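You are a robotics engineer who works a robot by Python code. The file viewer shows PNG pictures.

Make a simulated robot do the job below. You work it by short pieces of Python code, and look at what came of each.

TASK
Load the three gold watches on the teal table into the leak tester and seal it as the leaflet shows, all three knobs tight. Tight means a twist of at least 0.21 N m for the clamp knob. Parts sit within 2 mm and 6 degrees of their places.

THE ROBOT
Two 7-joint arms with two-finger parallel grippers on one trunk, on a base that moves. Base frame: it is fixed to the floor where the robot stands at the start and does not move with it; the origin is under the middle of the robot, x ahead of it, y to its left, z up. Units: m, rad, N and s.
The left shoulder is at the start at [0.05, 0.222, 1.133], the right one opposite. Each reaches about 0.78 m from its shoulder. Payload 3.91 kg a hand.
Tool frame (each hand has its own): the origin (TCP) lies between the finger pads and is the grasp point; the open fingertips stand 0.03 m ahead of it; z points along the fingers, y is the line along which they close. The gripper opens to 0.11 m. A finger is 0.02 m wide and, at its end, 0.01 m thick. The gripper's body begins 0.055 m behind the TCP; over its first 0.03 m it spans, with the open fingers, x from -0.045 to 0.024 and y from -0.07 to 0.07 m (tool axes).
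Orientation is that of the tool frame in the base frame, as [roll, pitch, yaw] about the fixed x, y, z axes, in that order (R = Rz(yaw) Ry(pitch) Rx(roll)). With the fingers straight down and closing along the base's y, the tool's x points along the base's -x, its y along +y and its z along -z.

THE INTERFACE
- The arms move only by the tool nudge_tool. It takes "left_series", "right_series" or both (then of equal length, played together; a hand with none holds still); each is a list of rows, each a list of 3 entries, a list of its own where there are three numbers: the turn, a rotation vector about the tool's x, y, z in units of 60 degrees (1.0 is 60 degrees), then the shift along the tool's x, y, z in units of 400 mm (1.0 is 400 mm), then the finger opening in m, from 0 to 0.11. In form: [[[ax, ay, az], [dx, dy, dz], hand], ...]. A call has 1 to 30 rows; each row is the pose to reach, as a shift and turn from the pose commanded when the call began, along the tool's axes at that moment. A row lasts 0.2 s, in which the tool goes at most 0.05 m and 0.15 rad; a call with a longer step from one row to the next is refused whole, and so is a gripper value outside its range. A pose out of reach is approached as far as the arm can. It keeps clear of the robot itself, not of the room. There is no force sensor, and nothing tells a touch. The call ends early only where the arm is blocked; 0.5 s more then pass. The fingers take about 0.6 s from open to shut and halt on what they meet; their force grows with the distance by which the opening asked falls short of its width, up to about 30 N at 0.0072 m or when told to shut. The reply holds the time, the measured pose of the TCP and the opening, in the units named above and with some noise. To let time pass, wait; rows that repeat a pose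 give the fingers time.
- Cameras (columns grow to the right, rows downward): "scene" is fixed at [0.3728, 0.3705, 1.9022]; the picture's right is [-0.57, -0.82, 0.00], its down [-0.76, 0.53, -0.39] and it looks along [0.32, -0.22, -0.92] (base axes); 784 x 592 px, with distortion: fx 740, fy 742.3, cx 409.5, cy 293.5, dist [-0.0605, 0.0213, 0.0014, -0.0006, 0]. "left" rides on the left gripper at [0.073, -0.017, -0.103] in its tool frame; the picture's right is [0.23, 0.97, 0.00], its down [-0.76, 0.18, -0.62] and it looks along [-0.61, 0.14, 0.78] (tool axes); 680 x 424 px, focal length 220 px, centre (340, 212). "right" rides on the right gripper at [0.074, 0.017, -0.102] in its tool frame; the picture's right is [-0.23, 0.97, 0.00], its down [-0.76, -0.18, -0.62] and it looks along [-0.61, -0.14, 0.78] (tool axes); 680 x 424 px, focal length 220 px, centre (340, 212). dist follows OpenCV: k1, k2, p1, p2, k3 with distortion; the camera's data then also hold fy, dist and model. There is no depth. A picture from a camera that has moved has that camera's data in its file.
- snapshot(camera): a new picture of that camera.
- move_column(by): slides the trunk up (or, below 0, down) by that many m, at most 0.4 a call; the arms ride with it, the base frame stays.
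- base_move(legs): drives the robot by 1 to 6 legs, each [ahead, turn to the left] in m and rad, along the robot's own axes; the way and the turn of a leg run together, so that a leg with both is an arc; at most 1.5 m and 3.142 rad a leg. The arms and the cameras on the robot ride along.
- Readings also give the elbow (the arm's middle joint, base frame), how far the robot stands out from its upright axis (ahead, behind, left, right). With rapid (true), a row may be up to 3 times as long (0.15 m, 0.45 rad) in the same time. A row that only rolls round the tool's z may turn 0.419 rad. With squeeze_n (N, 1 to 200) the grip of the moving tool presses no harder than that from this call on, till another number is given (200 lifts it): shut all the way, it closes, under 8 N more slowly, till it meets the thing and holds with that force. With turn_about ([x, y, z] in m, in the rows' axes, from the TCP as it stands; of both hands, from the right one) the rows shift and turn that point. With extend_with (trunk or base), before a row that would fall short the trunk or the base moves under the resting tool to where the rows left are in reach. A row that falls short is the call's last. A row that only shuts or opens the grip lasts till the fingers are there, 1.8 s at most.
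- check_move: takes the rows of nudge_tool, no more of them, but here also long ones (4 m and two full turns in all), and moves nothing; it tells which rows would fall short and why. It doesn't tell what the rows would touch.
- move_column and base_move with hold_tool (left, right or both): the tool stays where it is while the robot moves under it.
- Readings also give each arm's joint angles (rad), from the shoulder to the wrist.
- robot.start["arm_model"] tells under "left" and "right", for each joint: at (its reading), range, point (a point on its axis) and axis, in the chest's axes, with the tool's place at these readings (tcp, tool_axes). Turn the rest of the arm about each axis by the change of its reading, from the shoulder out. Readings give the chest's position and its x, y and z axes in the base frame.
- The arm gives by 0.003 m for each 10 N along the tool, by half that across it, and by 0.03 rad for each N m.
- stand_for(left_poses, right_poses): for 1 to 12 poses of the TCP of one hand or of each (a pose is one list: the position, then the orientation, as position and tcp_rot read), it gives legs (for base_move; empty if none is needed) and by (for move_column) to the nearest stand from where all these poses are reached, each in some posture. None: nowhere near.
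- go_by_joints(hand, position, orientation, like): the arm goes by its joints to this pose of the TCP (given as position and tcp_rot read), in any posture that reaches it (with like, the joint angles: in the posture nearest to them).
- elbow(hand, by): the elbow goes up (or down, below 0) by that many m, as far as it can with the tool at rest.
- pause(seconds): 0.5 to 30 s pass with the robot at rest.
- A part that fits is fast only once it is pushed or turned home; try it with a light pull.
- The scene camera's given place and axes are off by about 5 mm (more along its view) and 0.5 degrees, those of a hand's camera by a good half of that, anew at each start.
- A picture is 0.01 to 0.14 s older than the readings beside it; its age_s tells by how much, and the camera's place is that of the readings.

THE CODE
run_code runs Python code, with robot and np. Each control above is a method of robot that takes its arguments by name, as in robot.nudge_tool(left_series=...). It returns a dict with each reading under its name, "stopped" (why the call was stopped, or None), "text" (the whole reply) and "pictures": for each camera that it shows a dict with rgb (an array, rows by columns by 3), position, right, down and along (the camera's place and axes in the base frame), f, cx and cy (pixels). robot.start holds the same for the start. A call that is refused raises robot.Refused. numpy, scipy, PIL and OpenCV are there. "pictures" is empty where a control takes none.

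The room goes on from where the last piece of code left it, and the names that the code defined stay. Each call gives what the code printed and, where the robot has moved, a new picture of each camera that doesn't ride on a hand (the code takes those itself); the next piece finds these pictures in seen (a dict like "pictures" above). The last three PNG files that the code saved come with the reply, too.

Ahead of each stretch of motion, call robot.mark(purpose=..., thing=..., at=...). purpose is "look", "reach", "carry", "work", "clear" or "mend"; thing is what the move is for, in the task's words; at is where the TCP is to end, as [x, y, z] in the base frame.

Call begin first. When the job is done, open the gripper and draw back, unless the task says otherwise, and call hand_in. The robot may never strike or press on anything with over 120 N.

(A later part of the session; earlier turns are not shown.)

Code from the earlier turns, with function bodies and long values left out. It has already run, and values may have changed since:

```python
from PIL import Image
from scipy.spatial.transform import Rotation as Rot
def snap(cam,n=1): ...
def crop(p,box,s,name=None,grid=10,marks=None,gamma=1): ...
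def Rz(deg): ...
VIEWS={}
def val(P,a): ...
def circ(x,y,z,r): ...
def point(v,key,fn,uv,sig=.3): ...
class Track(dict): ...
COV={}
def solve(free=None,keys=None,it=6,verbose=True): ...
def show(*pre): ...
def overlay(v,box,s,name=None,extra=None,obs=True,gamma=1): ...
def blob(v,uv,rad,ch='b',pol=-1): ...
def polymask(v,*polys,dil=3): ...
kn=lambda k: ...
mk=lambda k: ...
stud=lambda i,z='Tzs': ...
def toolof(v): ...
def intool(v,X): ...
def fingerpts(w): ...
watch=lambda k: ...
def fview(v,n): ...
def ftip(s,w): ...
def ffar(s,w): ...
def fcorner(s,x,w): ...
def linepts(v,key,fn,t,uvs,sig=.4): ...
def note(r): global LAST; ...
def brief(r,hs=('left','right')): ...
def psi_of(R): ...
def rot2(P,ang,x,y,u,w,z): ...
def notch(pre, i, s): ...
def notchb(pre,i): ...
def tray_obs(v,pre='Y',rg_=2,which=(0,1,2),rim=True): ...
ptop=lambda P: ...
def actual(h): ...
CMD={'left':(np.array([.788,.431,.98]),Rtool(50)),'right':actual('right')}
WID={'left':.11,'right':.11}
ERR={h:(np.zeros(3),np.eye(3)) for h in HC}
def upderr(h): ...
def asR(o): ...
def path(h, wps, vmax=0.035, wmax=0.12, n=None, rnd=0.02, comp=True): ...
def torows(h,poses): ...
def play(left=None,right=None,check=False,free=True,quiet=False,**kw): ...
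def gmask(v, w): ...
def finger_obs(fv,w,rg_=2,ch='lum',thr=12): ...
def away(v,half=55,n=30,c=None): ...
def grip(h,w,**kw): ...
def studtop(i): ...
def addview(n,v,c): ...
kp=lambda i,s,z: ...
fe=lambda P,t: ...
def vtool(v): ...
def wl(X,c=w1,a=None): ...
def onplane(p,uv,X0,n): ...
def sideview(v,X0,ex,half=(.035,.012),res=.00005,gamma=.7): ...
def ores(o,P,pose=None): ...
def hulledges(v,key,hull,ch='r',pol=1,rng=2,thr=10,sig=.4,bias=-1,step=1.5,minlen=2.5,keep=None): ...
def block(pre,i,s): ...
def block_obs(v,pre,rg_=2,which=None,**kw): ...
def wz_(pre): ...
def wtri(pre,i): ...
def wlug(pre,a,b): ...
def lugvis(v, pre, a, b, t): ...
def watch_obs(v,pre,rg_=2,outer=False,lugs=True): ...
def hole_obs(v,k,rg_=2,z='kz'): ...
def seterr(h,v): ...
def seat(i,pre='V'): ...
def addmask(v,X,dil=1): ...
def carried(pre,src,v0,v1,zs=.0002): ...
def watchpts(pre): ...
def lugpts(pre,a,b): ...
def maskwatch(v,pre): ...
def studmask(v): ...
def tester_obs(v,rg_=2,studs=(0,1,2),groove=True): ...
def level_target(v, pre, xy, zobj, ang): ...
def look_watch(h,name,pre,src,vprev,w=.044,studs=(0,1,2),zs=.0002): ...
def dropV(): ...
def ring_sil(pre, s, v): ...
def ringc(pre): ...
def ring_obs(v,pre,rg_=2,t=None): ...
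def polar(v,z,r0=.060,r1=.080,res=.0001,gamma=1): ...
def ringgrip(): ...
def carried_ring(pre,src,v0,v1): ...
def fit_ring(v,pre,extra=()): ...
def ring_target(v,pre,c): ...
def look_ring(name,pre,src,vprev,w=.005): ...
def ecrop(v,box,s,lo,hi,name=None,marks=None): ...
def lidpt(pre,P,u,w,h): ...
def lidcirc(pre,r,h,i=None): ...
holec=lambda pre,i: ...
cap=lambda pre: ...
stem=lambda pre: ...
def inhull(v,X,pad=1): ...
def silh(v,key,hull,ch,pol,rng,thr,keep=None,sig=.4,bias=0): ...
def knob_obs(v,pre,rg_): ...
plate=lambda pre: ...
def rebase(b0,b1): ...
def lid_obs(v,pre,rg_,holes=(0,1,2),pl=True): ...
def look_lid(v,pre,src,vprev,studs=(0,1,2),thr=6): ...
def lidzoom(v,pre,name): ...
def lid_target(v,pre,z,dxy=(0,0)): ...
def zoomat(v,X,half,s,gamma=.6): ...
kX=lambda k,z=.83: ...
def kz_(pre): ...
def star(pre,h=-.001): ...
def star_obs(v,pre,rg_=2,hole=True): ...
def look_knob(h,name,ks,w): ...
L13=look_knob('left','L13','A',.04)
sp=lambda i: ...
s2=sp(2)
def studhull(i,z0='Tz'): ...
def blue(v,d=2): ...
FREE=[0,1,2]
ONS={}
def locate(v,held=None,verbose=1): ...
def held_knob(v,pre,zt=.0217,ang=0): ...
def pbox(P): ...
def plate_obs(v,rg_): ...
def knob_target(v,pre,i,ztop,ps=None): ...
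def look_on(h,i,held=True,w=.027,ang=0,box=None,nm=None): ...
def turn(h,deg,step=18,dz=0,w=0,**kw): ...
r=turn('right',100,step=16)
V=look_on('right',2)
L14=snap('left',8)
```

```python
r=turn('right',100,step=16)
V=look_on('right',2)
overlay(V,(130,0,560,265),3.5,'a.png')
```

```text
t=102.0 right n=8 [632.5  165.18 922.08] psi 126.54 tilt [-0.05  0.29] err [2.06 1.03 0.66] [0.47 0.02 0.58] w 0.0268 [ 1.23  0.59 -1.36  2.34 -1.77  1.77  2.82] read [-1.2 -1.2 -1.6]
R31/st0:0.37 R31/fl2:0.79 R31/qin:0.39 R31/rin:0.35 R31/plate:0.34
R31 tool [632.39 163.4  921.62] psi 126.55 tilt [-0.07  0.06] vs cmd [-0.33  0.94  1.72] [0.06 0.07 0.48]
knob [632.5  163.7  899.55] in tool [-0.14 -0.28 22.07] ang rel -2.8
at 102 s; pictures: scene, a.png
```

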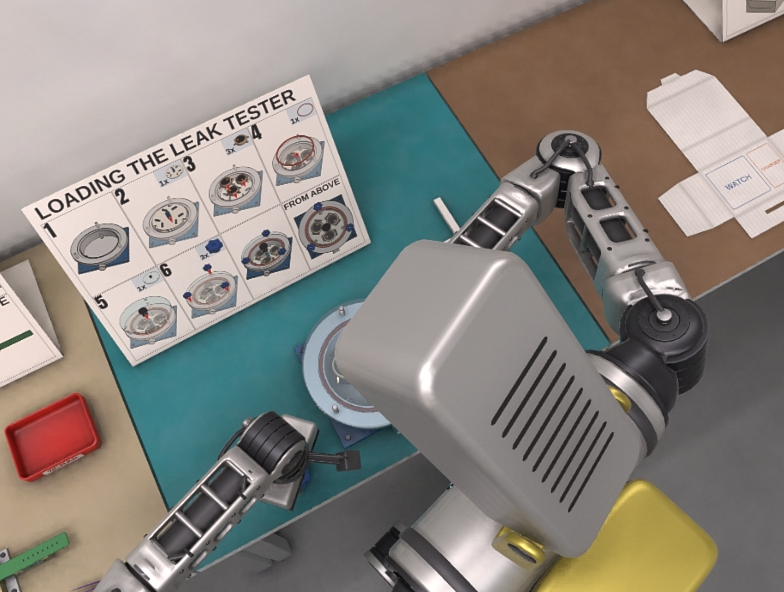

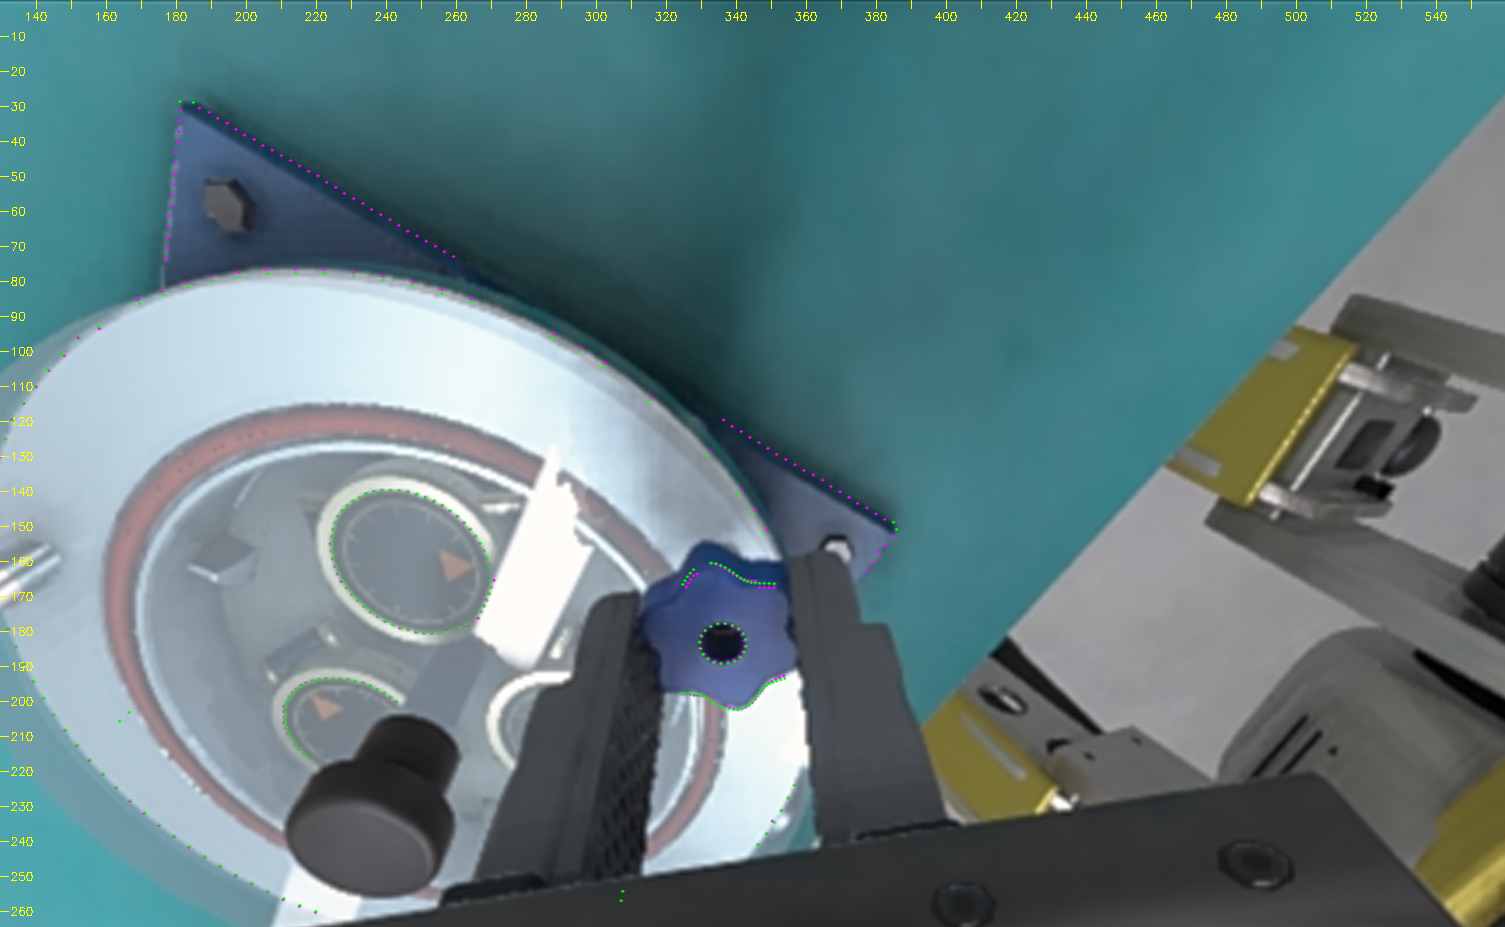

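```python
def lag(h,n=6):
    a=[];P=[]
    for k in range(n):
        p,R=actual(h); a.append(np.rad2deg(Rot.from_matrix(R@CMD[h][1].T).as_rotvec())[2]); P.append(p)
    return np.mean(a),np.std(a),(np.mean(P,0)*1000).round(2)
def rewind(h,deg=300,w=.042,dz=0):
    p,R=CMD[h]; n=int(np.ceil(deg/23.)); v=np.ones(n+1); v[0]=v[-1]=.5; s=np.cumsum(v)/v.sum()
    rows=[(p+np.array([0,0,dz]),R,w)]+[(p+np.array([0,0,dz]),R@Rz(-deg*x),w) for x in s]
    return play(**{h:rows},free=False)
print(lag('right'))
robot.mark(purpose='work',thing='clamp knob',at=[0.633,0.1625,0.921])
rewind('right',300,dz=.0008)
print(lag('right'))
v=look_on('right',2,held=True,w=.042)
crop(v,(240,120,440,300),4,'c1.png')
```

```text
(np.float64(0.5788507284175212), np.float64(0.0), array([632.5 , 165.18, 922.08]))
t=105.8 right n=16 [632.47 164.11 919.54] psi 66.25 tilt [-0.33 -0.1 ] err [ 2.04 -0.04 -2.68] [0.09 0.29 0.29] w 0.0418 [ 1.48  0.61 -1.61  2.34 -1.68  1.56 -2.38] read [0.8 0.5 1.2]
(np.float64(0.2872449632864577), np.float64(0.0), array([632.47, 164.11, 919.54]))
R32/fl:0.31 R32/fl2:0.58 R32/pin:0.27 R32/plate:0.38
R32 tool [632.74 162.76 920.66] psi 66.19 tilt [-0.35 -0.2 ] vs cmd [ 0.02  0.29 -0.04] [-0.2   0.35  0.12]
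knob [633.61 163.78 898.91] in tool [-1.41 -0.48 21.74] ang rel 0.5
at 106 s; pictures: scene, c1.png
```

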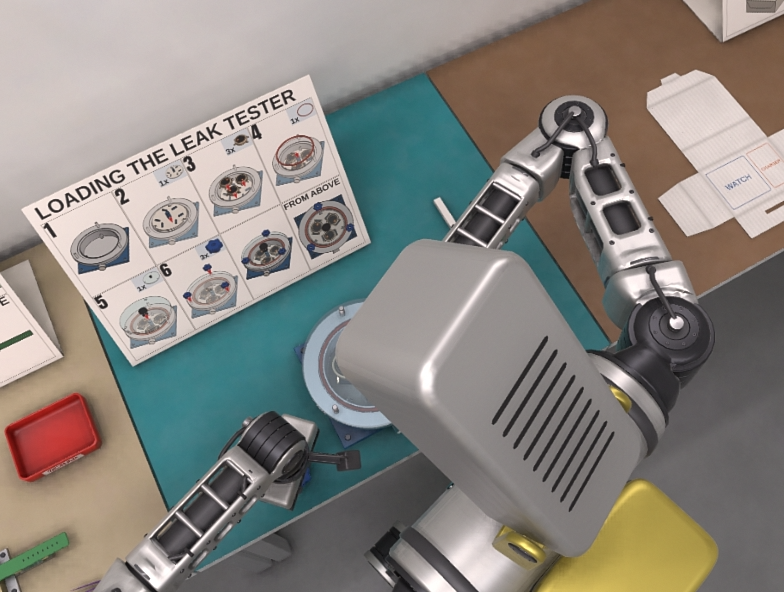

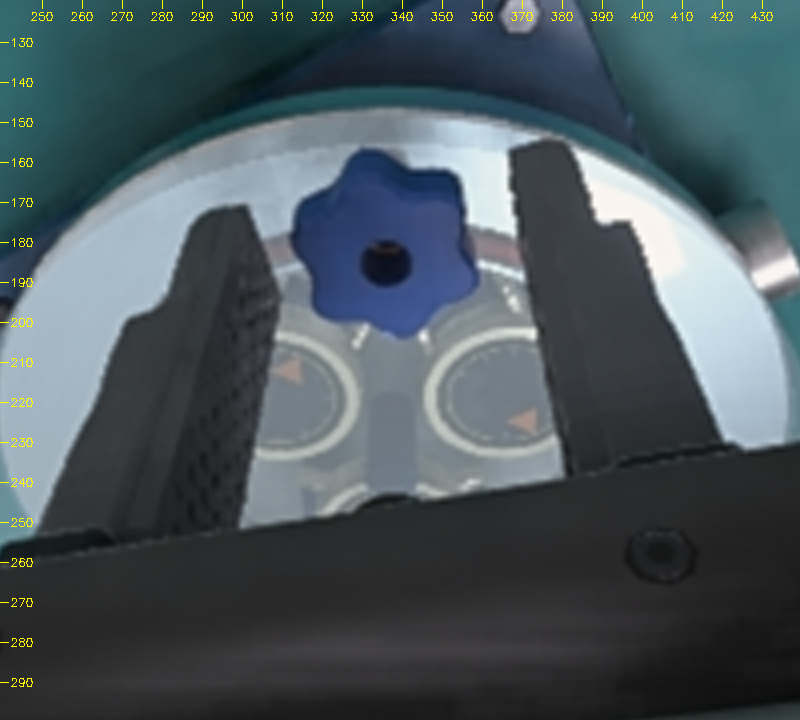

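```python
grip('right',0,squeeze_n=16)
def tight_turn(h,parts,base=.55,lim=.6,pitch=.00125,step=22):
    for d in parts:
        r=turn(h,d,step=step if d>60 else 15,dz=0)
        l=lag(h,1); print('  lag %.2f'%l[0],'w',r[h+'_gripper_width'],l[2])
        if l[0]-base>lim or r[h+'_gripper_width']>.0285 or r['stopped']: return True
    return False
tight_turn('right',[150,150])
v=look_on('right',2,held=True)
crop(v,(240,120,440,300),4,'c1.png')
```

```text
t=106.8 right n=1 [632.76 164.1  919.64] psi 66.38 tilt [-0.26 -0.05] err [ 2.32 -0.04 -2.57] [0.14 0.23 0.41] w 0.0273 [ 1.48  0.61 -1.61  2.34 -1.68  1.56 -2.39] read [0.8 0.5 1.1]
t=108.8 right n=8 [634.3  161.29 920.43] psi -84.16 tilt [-0.01  0.13] err [ 3.86 -2.86 -1.79] [ 0.32 -0.02 -0.12] w 0.0272 [ 1.35  0.61 -1.49  2.34 -1.74  1.66  0.22] read [-0.8  3.4 -0.2]
  lag -0.12 w 0.0272 [634.3  161.29 920.43]
t=111.2 right n=8 [633.27 163.26 919.66] psi 126.18 tilt [ 0.08 -0.  ] err [ 2.83 -0.89 -2.56] [ 0.18 -0.11  0.22] w 0.0272 [ 1.22  0.59 -1.37  2.34 -1.78  1.77  2.82] read [-0.5 -0.1 -1. ]
  lag 0.22 w 0.0272 [633.27 163.26 919.66]
R33/st0:0.40 R33/fl2:0.92 R33/qin:0.33 R33/rin:0.36
R33 tool [633.01 162.57 920.  ] psi 126.14 tilt [ 0.06 -0.07] vs cmd [ 0.29  0.1  -0.7 ] [-0.07 -0.06  0.07]
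knob [632.7  163.66 898.32] in tool [-1.1  -0.39 21.67] ang rel -0.8
at 111 s; pictures: scene, c1.png
```

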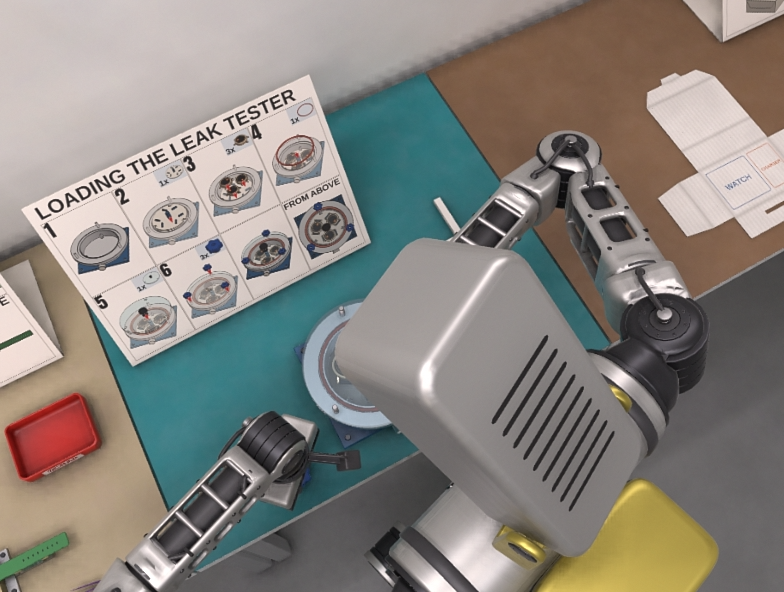

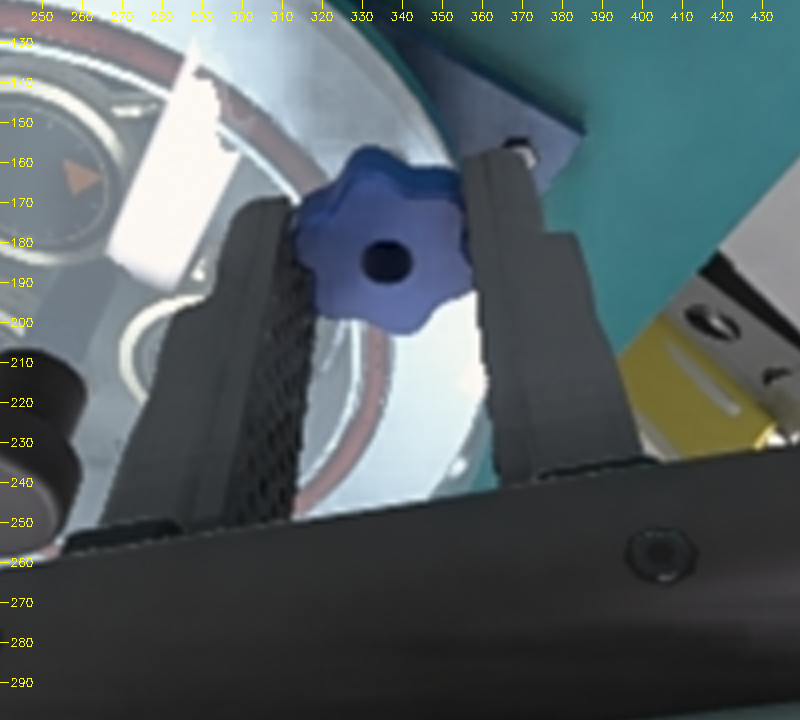

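```python
robot.mark(purpose='work',thing='clamp knob',at=[0.633,0.1625,0.919])
def stroke_back(h,deg=300,w=.042,dz=0,**kw):
    p,R=CMD[h]; n=int(np.ceil(deg/23.)); v=np.ones(n+1); v[0]=v[-1]=.5; s=np.cumsum(v)/v.sum(); q=p+np.array([0,0,dz])
    rows=[(p,R,w)]+[(p,R@Rz(-deg*x),w) for x in s]+[(p,R@Rz(-deg),0)]
    return play(**{h:rows},free=False,**kw)
stroke_back('right',squeeze_n=16)
def tight_turn(h,parts,base=.35,lim=.6,pitch=.0014,step=22):
    for d in parts:
        r=turn(h,d,step=8.4 if d<=60 else step,dz=0)
        l=lag(h,1); print('  lag %.2f'%l[0],'w',r[h+'_gripper_width'],l[2])
        if l[0]-base>lim or r[h+'_gripper_width']>.0285 or r['stopped']: return True
    return False
print(tight_turn('right',[150,150]))
v=look_on('right',2,held=True)
crop(v,(240,120,440,300),4,'c1.png')
```

```text
t=116.6 right n=17 [632.96 163.02 921.16] psi 66.44 tilt [-0.11  0.05] err [ 2.52 -1.13 -1.05] [0.23 0.08 0.47] w 0.0272 [ 1.45  0.61 -1.59  2.34 -1.7   1.57 -2.39] read [-1.6 -0.4  0.1]
t=118.6 right n=8 [632.98 164.84 920.84] psi -83.93 tilt [-0.02  0.13] err [ 2.54  0.69 -1.37] [ 0.31 -0.02  0.1 ] w 0.0272 [ 1.38  0.6  -1.5   2.34 -1.71  1.66  0.23] read [-0.6 -1.  -1.4]
  lag 0.10 w 0.0272 [632.98 164.84 920.84]
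t=120.6 right n=8 [632.67 163.18 921.14] psi 126.17 tilt [0.01 0.28] err [ 2.23 -0.97 -1.07] [ 0.47 -0.05  0.2 ] w 0.0274 [ 1.23  0.59 -1.37  2.35 -1.77  1.76  2.82] read [-0.5 -1.2 -1.9]
  lag 0.20 w 0.0274 [632.67 163.18 921.14]
False
R34/st0:0.37 R34/fl2:0.85 R34/qin:0.43 R34/rin:0.34 R34/plate:0.25
R34 tool [633.15 162.24 920.75] psi 126.14 tilt [0.04 0.11] vs cmd [ 0.44 -0.23  0.05] [ 0.11 -0.04  0.07]
knob [632.95 162.91 898.73] in tool [-0.64 -0.19 22.02] ang rel 0.1
at 121 s; pictures: scene, c1.png
```

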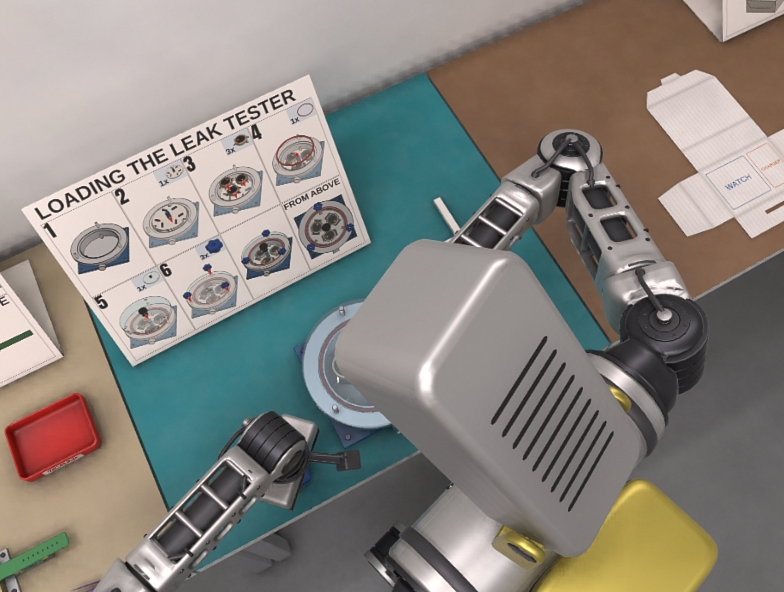

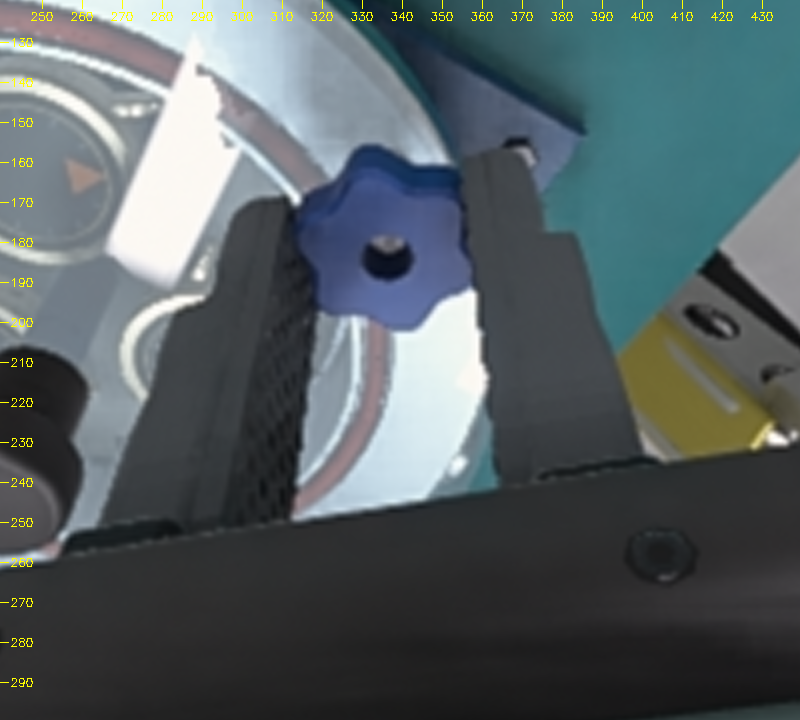

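```python
robot.mark(purpose='work',thing='clamp knob',at=[0.633,0.1625,0.919])
def stroke_back(h,deg=300,w=.042,dz=0,**kw):
    p,R=CMD[h]; n=int(np.ceil(deg/23.)); v=np.ones(n+1); v[0]=v[-1]=.5; s=np.cumsum(v)/v.sum(); q=p+np.array([0,0,dz])
    rows=[(q,R,w)]+[(q,R@Rz(-deg*x),w) for x in s]+[(q,R@Rz(-deg),0)]
    return play(**{h:rows},free=False,**kw)
stroke_back('right',dz=-.001,squeeze_n=16)
print(tight_turn('right',[100,100,100],base=.2))
v=look_on('right',2,held=True)
crop(v,(240,120,440,300),4,'c1.png')
```

```text
t=125.2 right n=17 [632.75 163.18 919.38] psi 66.44 tilt [-0.01  0.08] err [ 2.31 -0.97 -1.84] [ 0.26 -0.03  0.48] w 0.0295 [ 1.48  0.61 -1.61  2.35 -1.7   1.56 -2.38] read [-1.6 -0.6 -0.6]
t=127.0 right n=6 [633.72 162.7  919.36] psi -34.31 tilt [0.1  0.03] err [ 3.28 -1.45 -1.85] [ 0.21 -0.13 -0.27] w 0.0273 [ 1.4   0.61 -1.54  2.34 -1.72  1.62 -0.64] read [-1.9 -0.3 -1.4]
  lag -0.27 w 0.0273 [633.72 162.7  919.36]
t=128.6 right n=6 [631.04 162.48 919.72] psi -133.86 tilt [-0.01 -0.14] err [ 0.6  -1.67 -1.49] [ 0.04 -0.02  0.17] w 0.027 [ 1.32  0.6  -1.46  2.34 -1.74  1.69  1.09] read [ 0.6  1.7 -0.3]
  lag 0.17 w 0.027 [631.04 162.48 919.72]
t=130.1 right n=6 [632.64 164.49 918.7 ] psi 126.00 tilt [-0.01  0.24] err [ 2.2   0.34 -2.51] [ 0.43 -0.02  0.03] w 0.027 [ 1.23  0.59 -1.38  2.34 -1.78  1.76  2.83] read [ 0.4 -0.9 -0.2]
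  lag 0.03 w 0.027 [632.64 164.49 918.7 ]
False
R35/st0:0.51 R35/fl2:0.91 R35/qin:0.34 R35/rin:0.33
R35 tool [632.44 162.86 919.08] psi 126.07 tilt [0.   0.09] vs cmd [-0.28  0.4  -0.62] [ 0.09 -0.   -0.  ]
knob [632.45 163.31 896.59] in tool [-0.33 -0.25 22.49] ang rel -3.3
at 130 s; pictures: scene, c1.png
```

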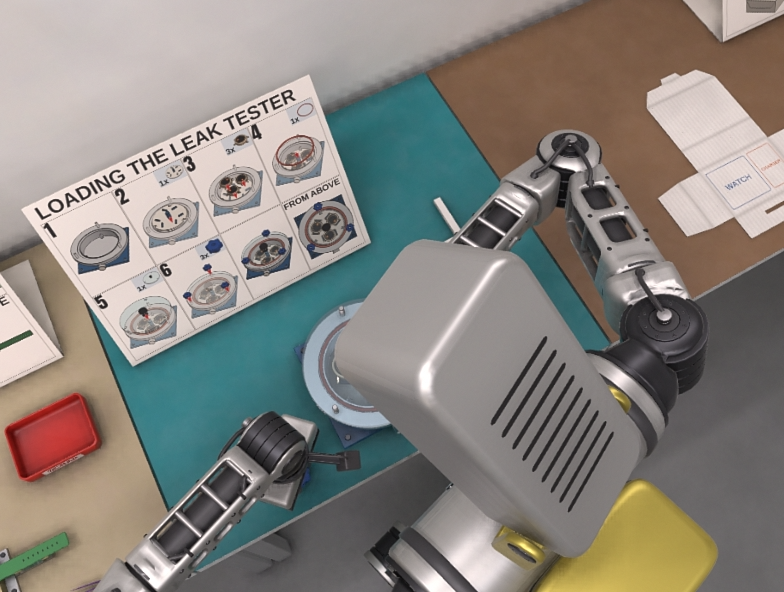

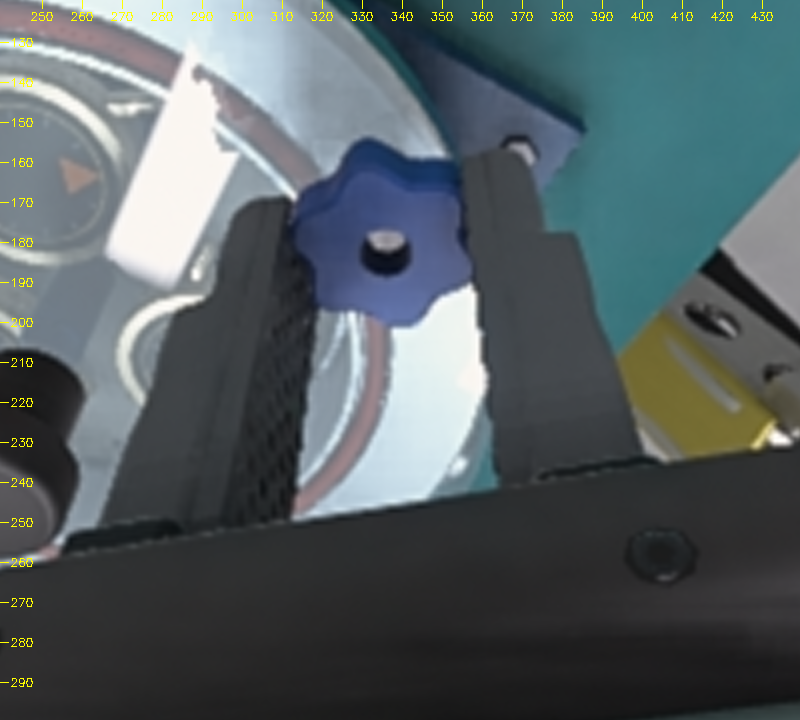

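```python
robot.mark(purpose='work',thing='clamp knob',at=[0.633,0.1625,0.918])
stroke_back('right',dz=-.001,squeeze_n=16)
print(tight_turn('right',[75,75,75,75],base=.1,lim=.55))
v=look_on('right',2,held=True)
crop(v,(240,120,440,300),4,'c1.png')
```

```text
t=134.5 right n=17 [633.35 164.13 918.59] psi 66.17 tilt [-0.17  0.12] err [ 2.91 -0.02 -1.62] [0.3  0.14 0.2 ] w 0.0273 [ 1.47  0.61 -1.61  2.34 -1.7   1.56 -2.38] read [-1.9 -2.  -1.6]
t=135.9 right n=5 [632.91 164.36 918.16] psi -8.96 tilt [0.03 0.16] err [ 2.47  0.21 -2.05] [ 0.34 -0.07  0.07] w 0.0273 [ 1.42  0.61 -1.56  2.35 -1.71  1.6  -1.07] read [-2.8 -2.6 -0.6]
  lag 0.07 w 0.0273 [632.91 164.36 918.16]
t=137.2 right n=5 [633.4  164.18 919.49] psi -83.89 tilt [0.13 0.38] err [ 2.96  0.03 -0.73] [ 0.56 -0.16  0.15] w 0.0274 [ 1.36  0.61 -1.51  2.35 -1.74  1.64  0.23] read [-0.9  0.1 -2.7]
  lag 0.15 w 0.0274 [633.4  164.18 919.49]
t=138.5 right n=5 [633.96 164.06 917.76] psi -158.86 tilt [0.01 0.16] err [ 3.52 -0.09 -2.45] [ 0.34 -0.04  0.17] w 0.0274 [ 1.29  0.6  -1.45  2.34 -1.76  1.7   1.52] read [-0.9 -0.5 -0.8]
  lag 0.17 w 0.0274 [633.96 164.06 917.76]
t=139.8 right n=5 [632.62 161.78 917.54] psi 126.31 tilt [-0.04  0.1 ] err [ 2.18 -2.37 -2.67] [0.28 0.   0.34] w 0.0274 [ 1.23  0.6  -1.38  2.34 -1.77  1.76  2.82] read [-0.5  0.2 -0.1]
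  lag 0.34 w 0.0274 [632.62 161.78 917.54]
False
R36/st0:0.52 R36/fl2:1.00 R36/qin:0.31 R36/rin:0.31
R36 tool [633.25 161.79 918.05] psi 126.19 tilt [-0.01  0.08] vs cmd [ 0.54 -0.68 -0.65] [0.08 0.01 0.12]
knob [632.84 162.86 896.25] in tool [-1.08 -0.28 21.8 ] ang rel 0.5
at 140 s; pictures: scene, c1.png
```

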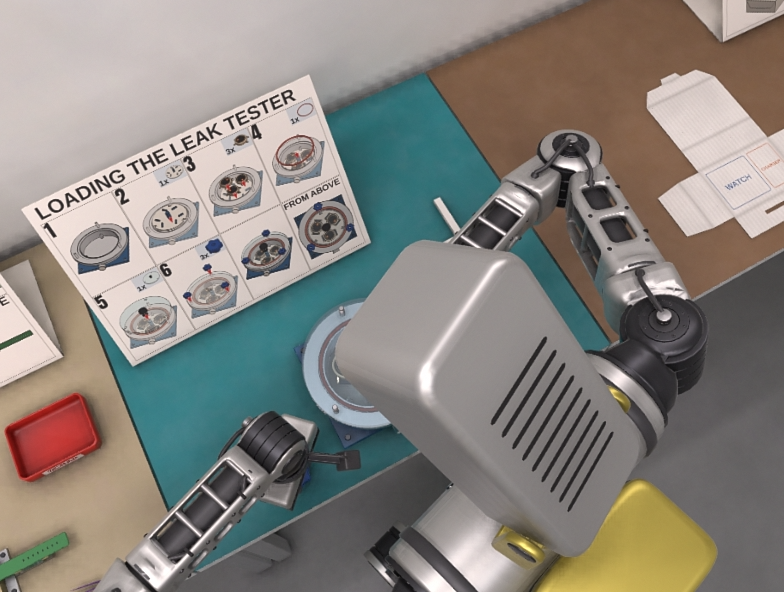

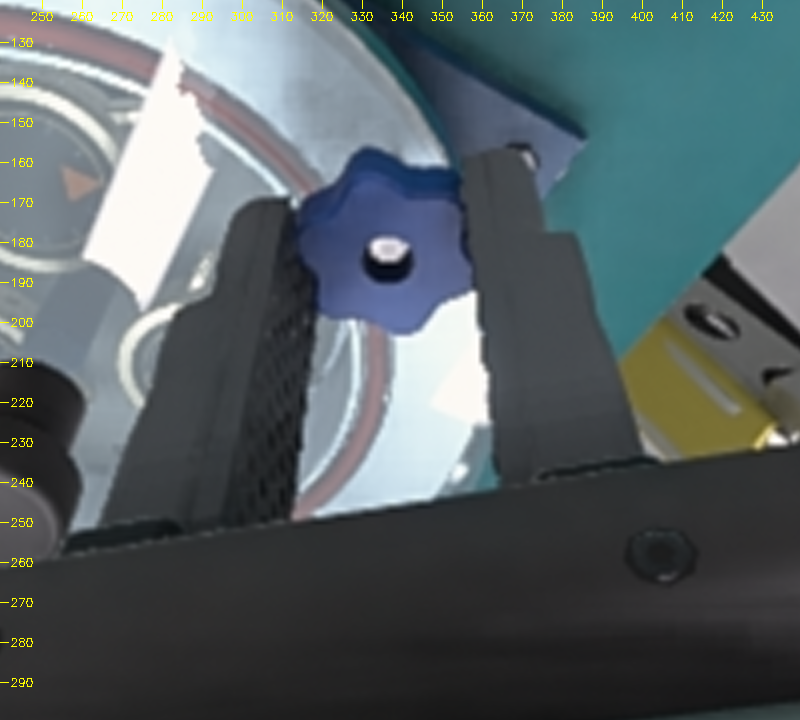

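```python
vl=snap('left',8)
print([k for k in VIEWS])
from PIL import Image
a=VIEWS['L14']['rgb'] ; b=vl['rgb']
print(a.shape,a.dtype,b.dtype, VIEWS['L14']['position'],vl['position'])
im=np.vstack([a,b]).clip(0,255).astype(np.uint8)
Image.fromarray(im).resize((1020,1272),Image.BICUBIC).save('cmp.png')
```

```text
['S0', 'L0', 'R0', 'L1', 'R1', 'FL', 'FR', 'L2', 'L3', 'R2', 'S1', 'L4', 'FL2', 'FR2', 'L5', 'L6', 'L6b', 'L7', 'S2', 'L8', 'L9', 'L10', 'L11', 'R3', 'R4', 'S3', 'R5', 'R6', 'R7', 'S4', 'R8', 'R9', 'R10', 'R11', 'S5', 'R12', 'R13', 'R14', 'R15', 'R16', 'R17', 'R18', 'R19', 'R20', 'R21', 'R22', 'R23', 'L12', 'R24', 'L13', 'R25', 'R26', 'R27', 'R28', 'R29', 'R30', 'L14', 'R31', 'R32', 'R33', 'R34', 'R35', 'R36']
(424, 680, 3) uint8 uint8 [0.5641 0.3448 0.9617] [0.5645 0.3449 0.9618]
at 140 s; pictures: cmp.png
```

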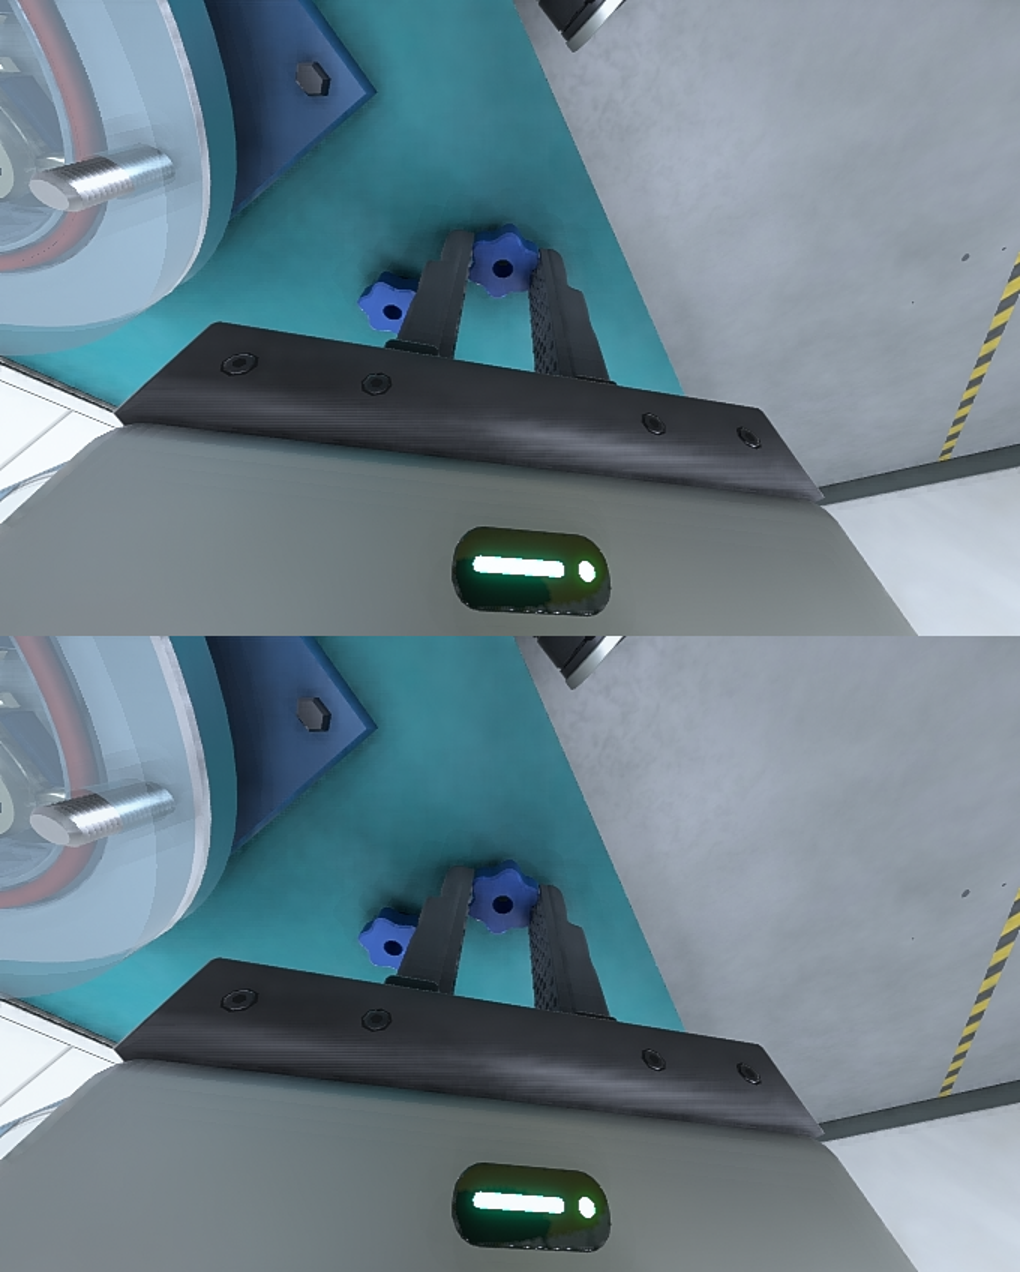

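```python
im=np.hstack([a[40:260,0:180],b[40:260,0:180]])
Image.fromarray(im).resize((360*4,220*4),Image.BICUBIC).save('cmp.png')
vv=VIEWS['L14']
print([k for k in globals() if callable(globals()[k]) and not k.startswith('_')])
```

```text
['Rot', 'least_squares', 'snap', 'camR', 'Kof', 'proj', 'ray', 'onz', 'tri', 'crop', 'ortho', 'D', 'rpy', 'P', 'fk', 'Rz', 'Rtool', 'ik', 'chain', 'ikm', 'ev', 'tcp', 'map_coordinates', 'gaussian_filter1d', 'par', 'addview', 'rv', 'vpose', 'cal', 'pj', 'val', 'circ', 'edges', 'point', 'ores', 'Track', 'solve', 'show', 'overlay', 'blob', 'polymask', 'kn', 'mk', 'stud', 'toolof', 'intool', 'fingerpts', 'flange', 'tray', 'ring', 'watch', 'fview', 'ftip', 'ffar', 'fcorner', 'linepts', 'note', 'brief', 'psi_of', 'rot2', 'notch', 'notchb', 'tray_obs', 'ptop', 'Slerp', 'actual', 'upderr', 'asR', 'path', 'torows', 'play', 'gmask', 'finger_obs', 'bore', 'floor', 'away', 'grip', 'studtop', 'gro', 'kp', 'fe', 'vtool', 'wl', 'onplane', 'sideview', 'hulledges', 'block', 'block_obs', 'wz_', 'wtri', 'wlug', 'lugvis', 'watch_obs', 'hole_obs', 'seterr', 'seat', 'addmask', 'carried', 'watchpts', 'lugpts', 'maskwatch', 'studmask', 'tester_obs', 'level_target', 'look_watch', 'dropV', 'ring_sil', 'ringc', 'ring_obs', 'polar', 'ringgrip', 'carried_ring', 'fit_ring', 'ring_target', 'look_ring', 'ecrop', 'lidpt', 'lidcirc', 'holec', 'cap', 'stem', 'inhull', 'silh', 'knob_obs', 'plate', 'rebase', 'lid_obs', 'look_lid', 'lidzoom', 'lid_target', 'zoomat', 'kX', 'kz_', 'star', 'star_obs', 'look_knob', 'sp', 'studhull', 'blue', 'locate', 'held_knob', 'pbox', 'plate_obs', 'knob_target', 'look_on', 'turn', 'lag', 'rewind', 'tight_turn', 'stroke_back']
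at 140 s; pictures: cmp.png
```

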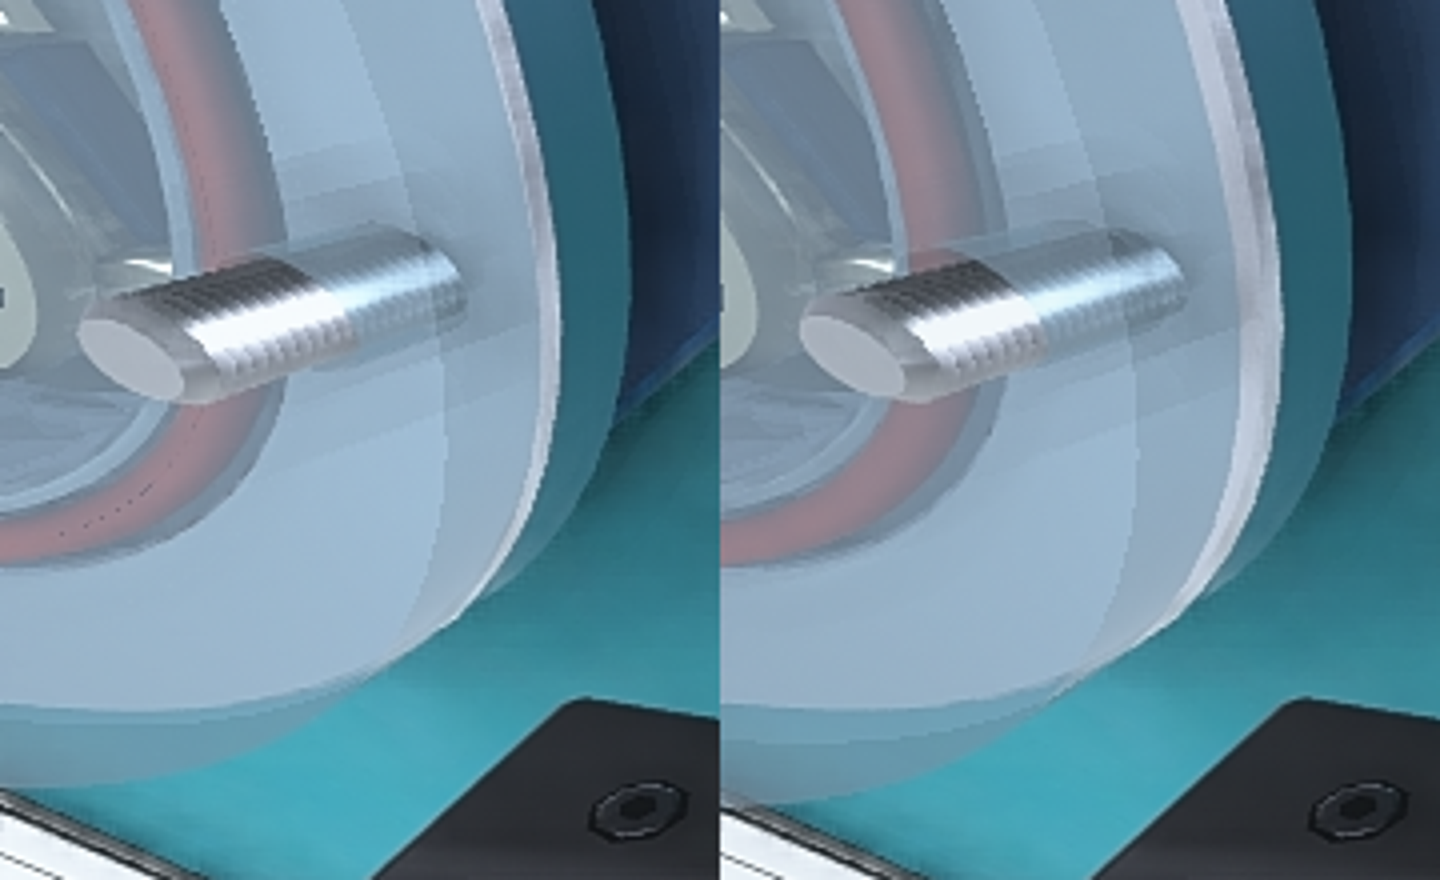

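```python
robot.mark(purpose='mend',thing='clamp knob',at=[0.633,0.1625,0.918])
turn('right',-45,step=15)
vl=snap('left',8); b=vl['rgb']
im=np.hstack([a[40:260,0:180],b[40:260,0:180]])
Image.fromarray(im).resize((360*4,220*4),Image.BICUBIC).save('cmp.png')
```

```text
t=140.9 right n=4 [633.41 163.41 918.71] psi 170.69 tilt [0.1  0.26] err [ 2.97 -0.74 -1.51] [ 0.44 -0.14 -0.28] w 0.0274 [ 1.27  0.6  -1.41  2.34 -1.76  1.73  2.05] read [-1.  -0.9 -1.1]
at 141 s; pictures: scene, cmp.png
```

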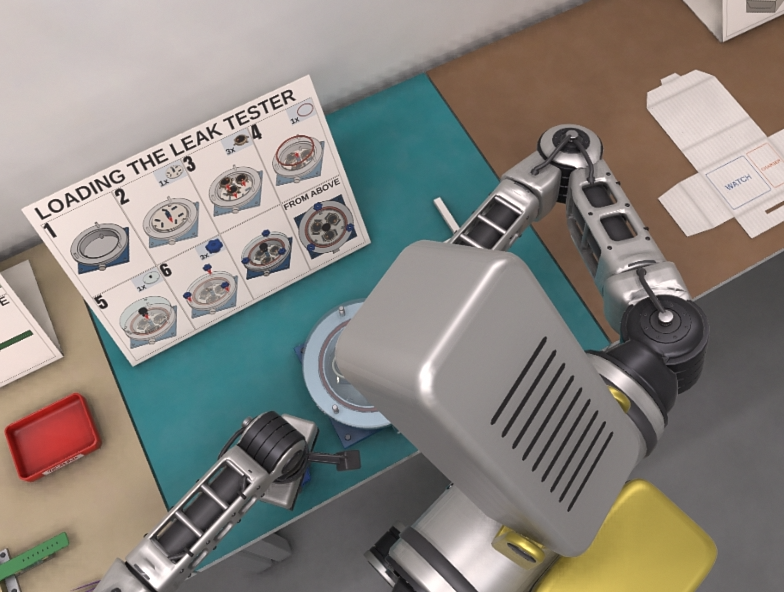

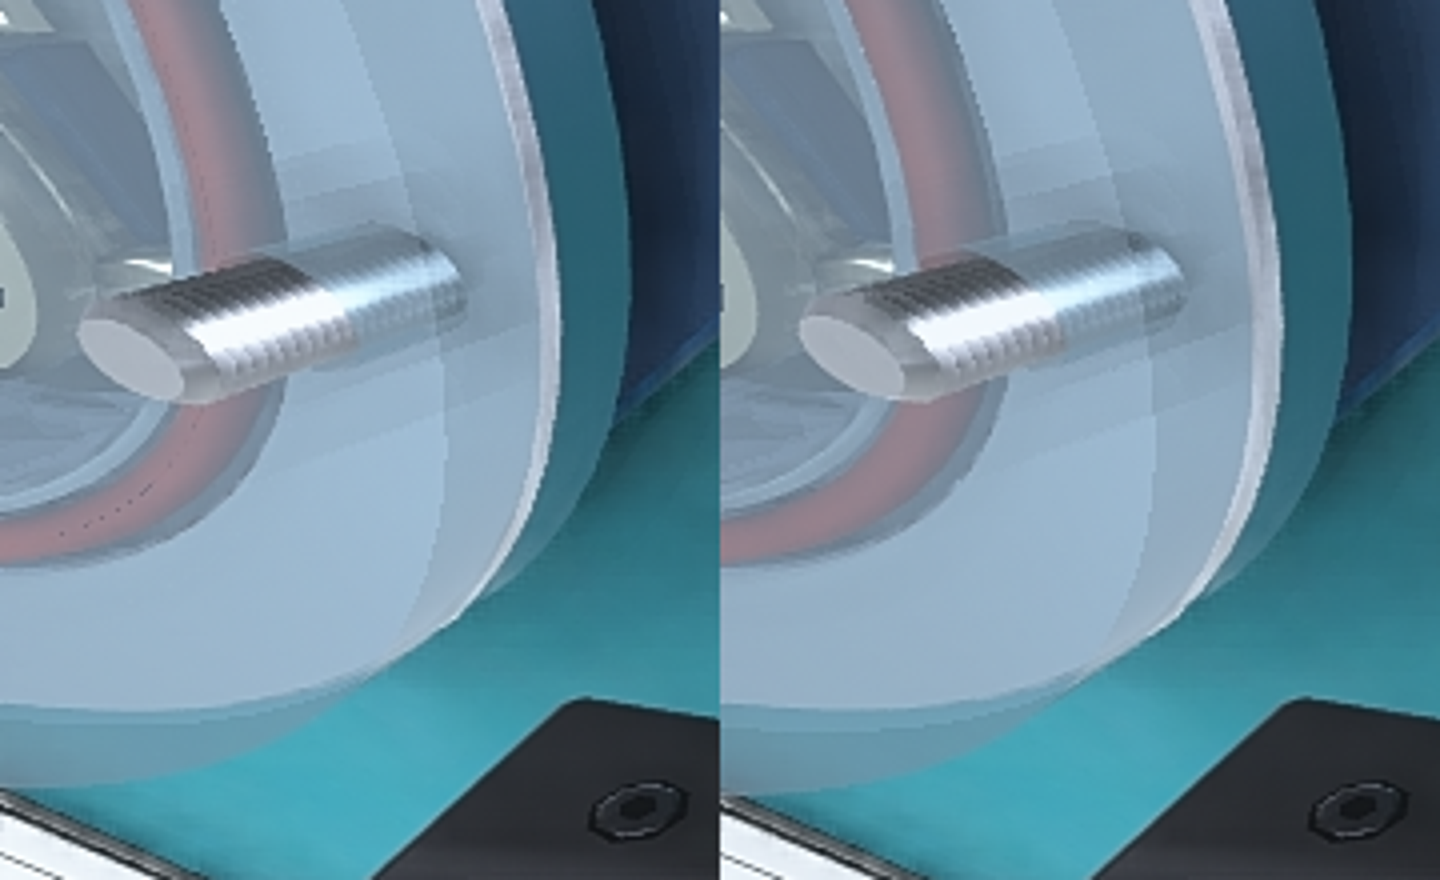

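```python
ONS[2]='kC'; FREE[:]=[0,1]
pr=CMD['right'][0]+ERR['right'][0]; s1=sp(1); print(pr,s1,sp(0))
psC=psi_of(ERR['right'][1]@CMD['right'][1]); print(psC)
Rr=[(CMD['right'][0],CMD['right'][1],.042)]
WID['right']=.042
Rr+=path('right',[(pr+[0,0,.032],psC+10,.042,.02),((.635,.10,.965),psC+60,.042),((.64,.02,.97),psC+120,.042)],wmax=.14)
Lp=path('left',[((.6093,.4035,.89),39,0,.025),((.622,.372,.945),58,0,.025),((s1[0],s1[1],.948),85,0,.025),((s1[0],s1[1],.936),85,0,.01)],n=len(Rr)-1)
Lp=[(CMD['left'][0],CMD['left'][1],0)]+Lp
print(len(Rr),len(Lp))
for l,r in zip(Lp,Rr): print(l[0].round(3),round(psi_of(l[1])),r[0].round(3),round(psi_of(r[1])),np.linalg.norm(l[0]-r[0]).round(3))
play(Lp,Rr,check=True)
```

```text
[0.63271716 0.16246688 0.91870074] [0.64923185 0.31140687] [0.77004077 0.22290559]
171.07181821395713
18 18
[0.608 0.404 0.858] 39 [0.63  0.164 0.92 ] 171 0.249
[0.608 0.404 0.861] 39 [0.63  0.164 0.927] 173 0.25
[0.608 0.404 0.871] 39 [0.63  0.163 0.943] 179 0.252
[0.609 0.402 0.885] 39 [0.631 0.158 0.953] -174 0.255
[0.611 0.398 0.899] 42 [0.631 0.148 0.956] -166 0.257
[0.613 0.391 0.912] 46 [0.631 0.138 0.958] -158 0.258
[0.616 0.384 0.924] 51 [0.632 0.128 0.96 ] -150 0.259
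[0.619 0.377 0.935] 55 [0.632 0.118 0.963] -142 0.26
[0.623 0.368 0.942] 59 [0.632 0.108 0.965] -134 0.261
[0.627 0.359 0.945] 64 [0.633 0.098 0.967] -126 0.262
[0.631 0.349 0.945] 68 [0.634 0.088 0.967] -119 0.263
[0.635 0.34  0.946] 72 [0.634 0.077 0.968] -111 0.264
[0.64  0.33  0.946] 77 [0.635 0.067 0.969] -103 0.265
[0.644 0.321 0.947] 81 [0.636 0.056 0.969] -95 0.266
[0.647 0.315 0.945] 85 [0.636 0.045 0.97 ] -87 0.271
[0.648 0.312 0.94 ] 85 [0.637 0.035 0.971] -79 0.279
[0.648 0.312 0.937] 85 [0.638 0.025 0.971] -72 0.289
[0.648 0.312 0.935] 85 [0.638 0.022 0.972] -69 0.293
right hand would fall short: row 14, 15, 16, 17, 18 (row 14: joint 4 at its end (1 is at the shoulder); short by 0.011 m and 0.14 rad; the last pose is in reach with the trunk moved by -0.05 m; with extend_with the robot looks for a place from which the rows are in reach)
at 141 s; pictures: scene
```

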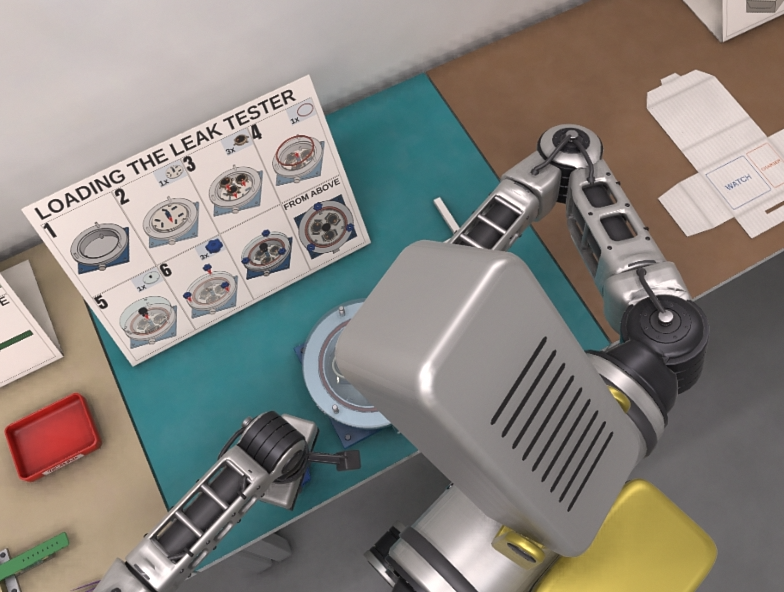

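```python
Rr=[(CMD['right'][0],CMD['right'][1],.042)]
Rr+=path('right',[(pr+[0,0,.032],psC+8,.042,.02),((.648,.11,.957),psC+45,.042),((.69,-.02,.957),psC+120,.042)],wmax=.14)
Lp=path('left',[((.6093,.4035,.89),39,0,.025),((.622,.372,.945),58,0,.025),((s1[0],s1[1],.948),85,0,.025),((s1[0],s1[1],.936),85,0,.01)],n=len(Rr)-1)
Lp=[(CMD['left'][0],CMD['left'][1],0)]+Lp
t=robot.check_move(left_series=torows('left',Lp),right_series=torows('right',Rr))['text']; print(t)
if 'short' not in t:
    robot.mark(purpose='carry',thing='clamp knob',at=[s1[0],s1[1],.936])
    play(Lp,Rr)
    v=look_on('left',1,held=True)
    crop(v,(240,120,440,300),4,'c1.png')
    overlay(v,(0,0,680,424),2,'c2.png')
```

```text
every row is in reach
t=145.4 left n=19 [648.25 310.61 935.84] psi 85.00 tilt [-0.1  -0.22] err [ 0.29 -1.23  0.55] [ 0.12 -0.17  0.28] w 0.0269 [ 1.46  0.49 -1.52  2.14  1.49 -1.62  2.95] read [ 0.9  1.3 -0.4]
t=145.4 right n=19 [691.21 -21.3  957.35] psi -68.64 tilt [-0.17  0.39] err [ 3.49 -2.99 -1.16] [0.58 0.14 0.4 ] w 0.0419 [ 1.26  1.37 -1.23  2.37 -1.58  1.64 -0.77] read [-0.8  0.  -2.3]
L37/pin:0.31
L37 tool [649.17 311.11 936.  ] psi 85.04 tilt [-0.01 -0.16] vs cmd [0.92 0.5  0.17] [ 0.06 -0.09  0.04]
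knob [649.12 310.57 913.75] in tool [ 0.48  0.   22.25] ang rel 3.4
at 145 s; pictures: scene, c1.png, c2.png
```

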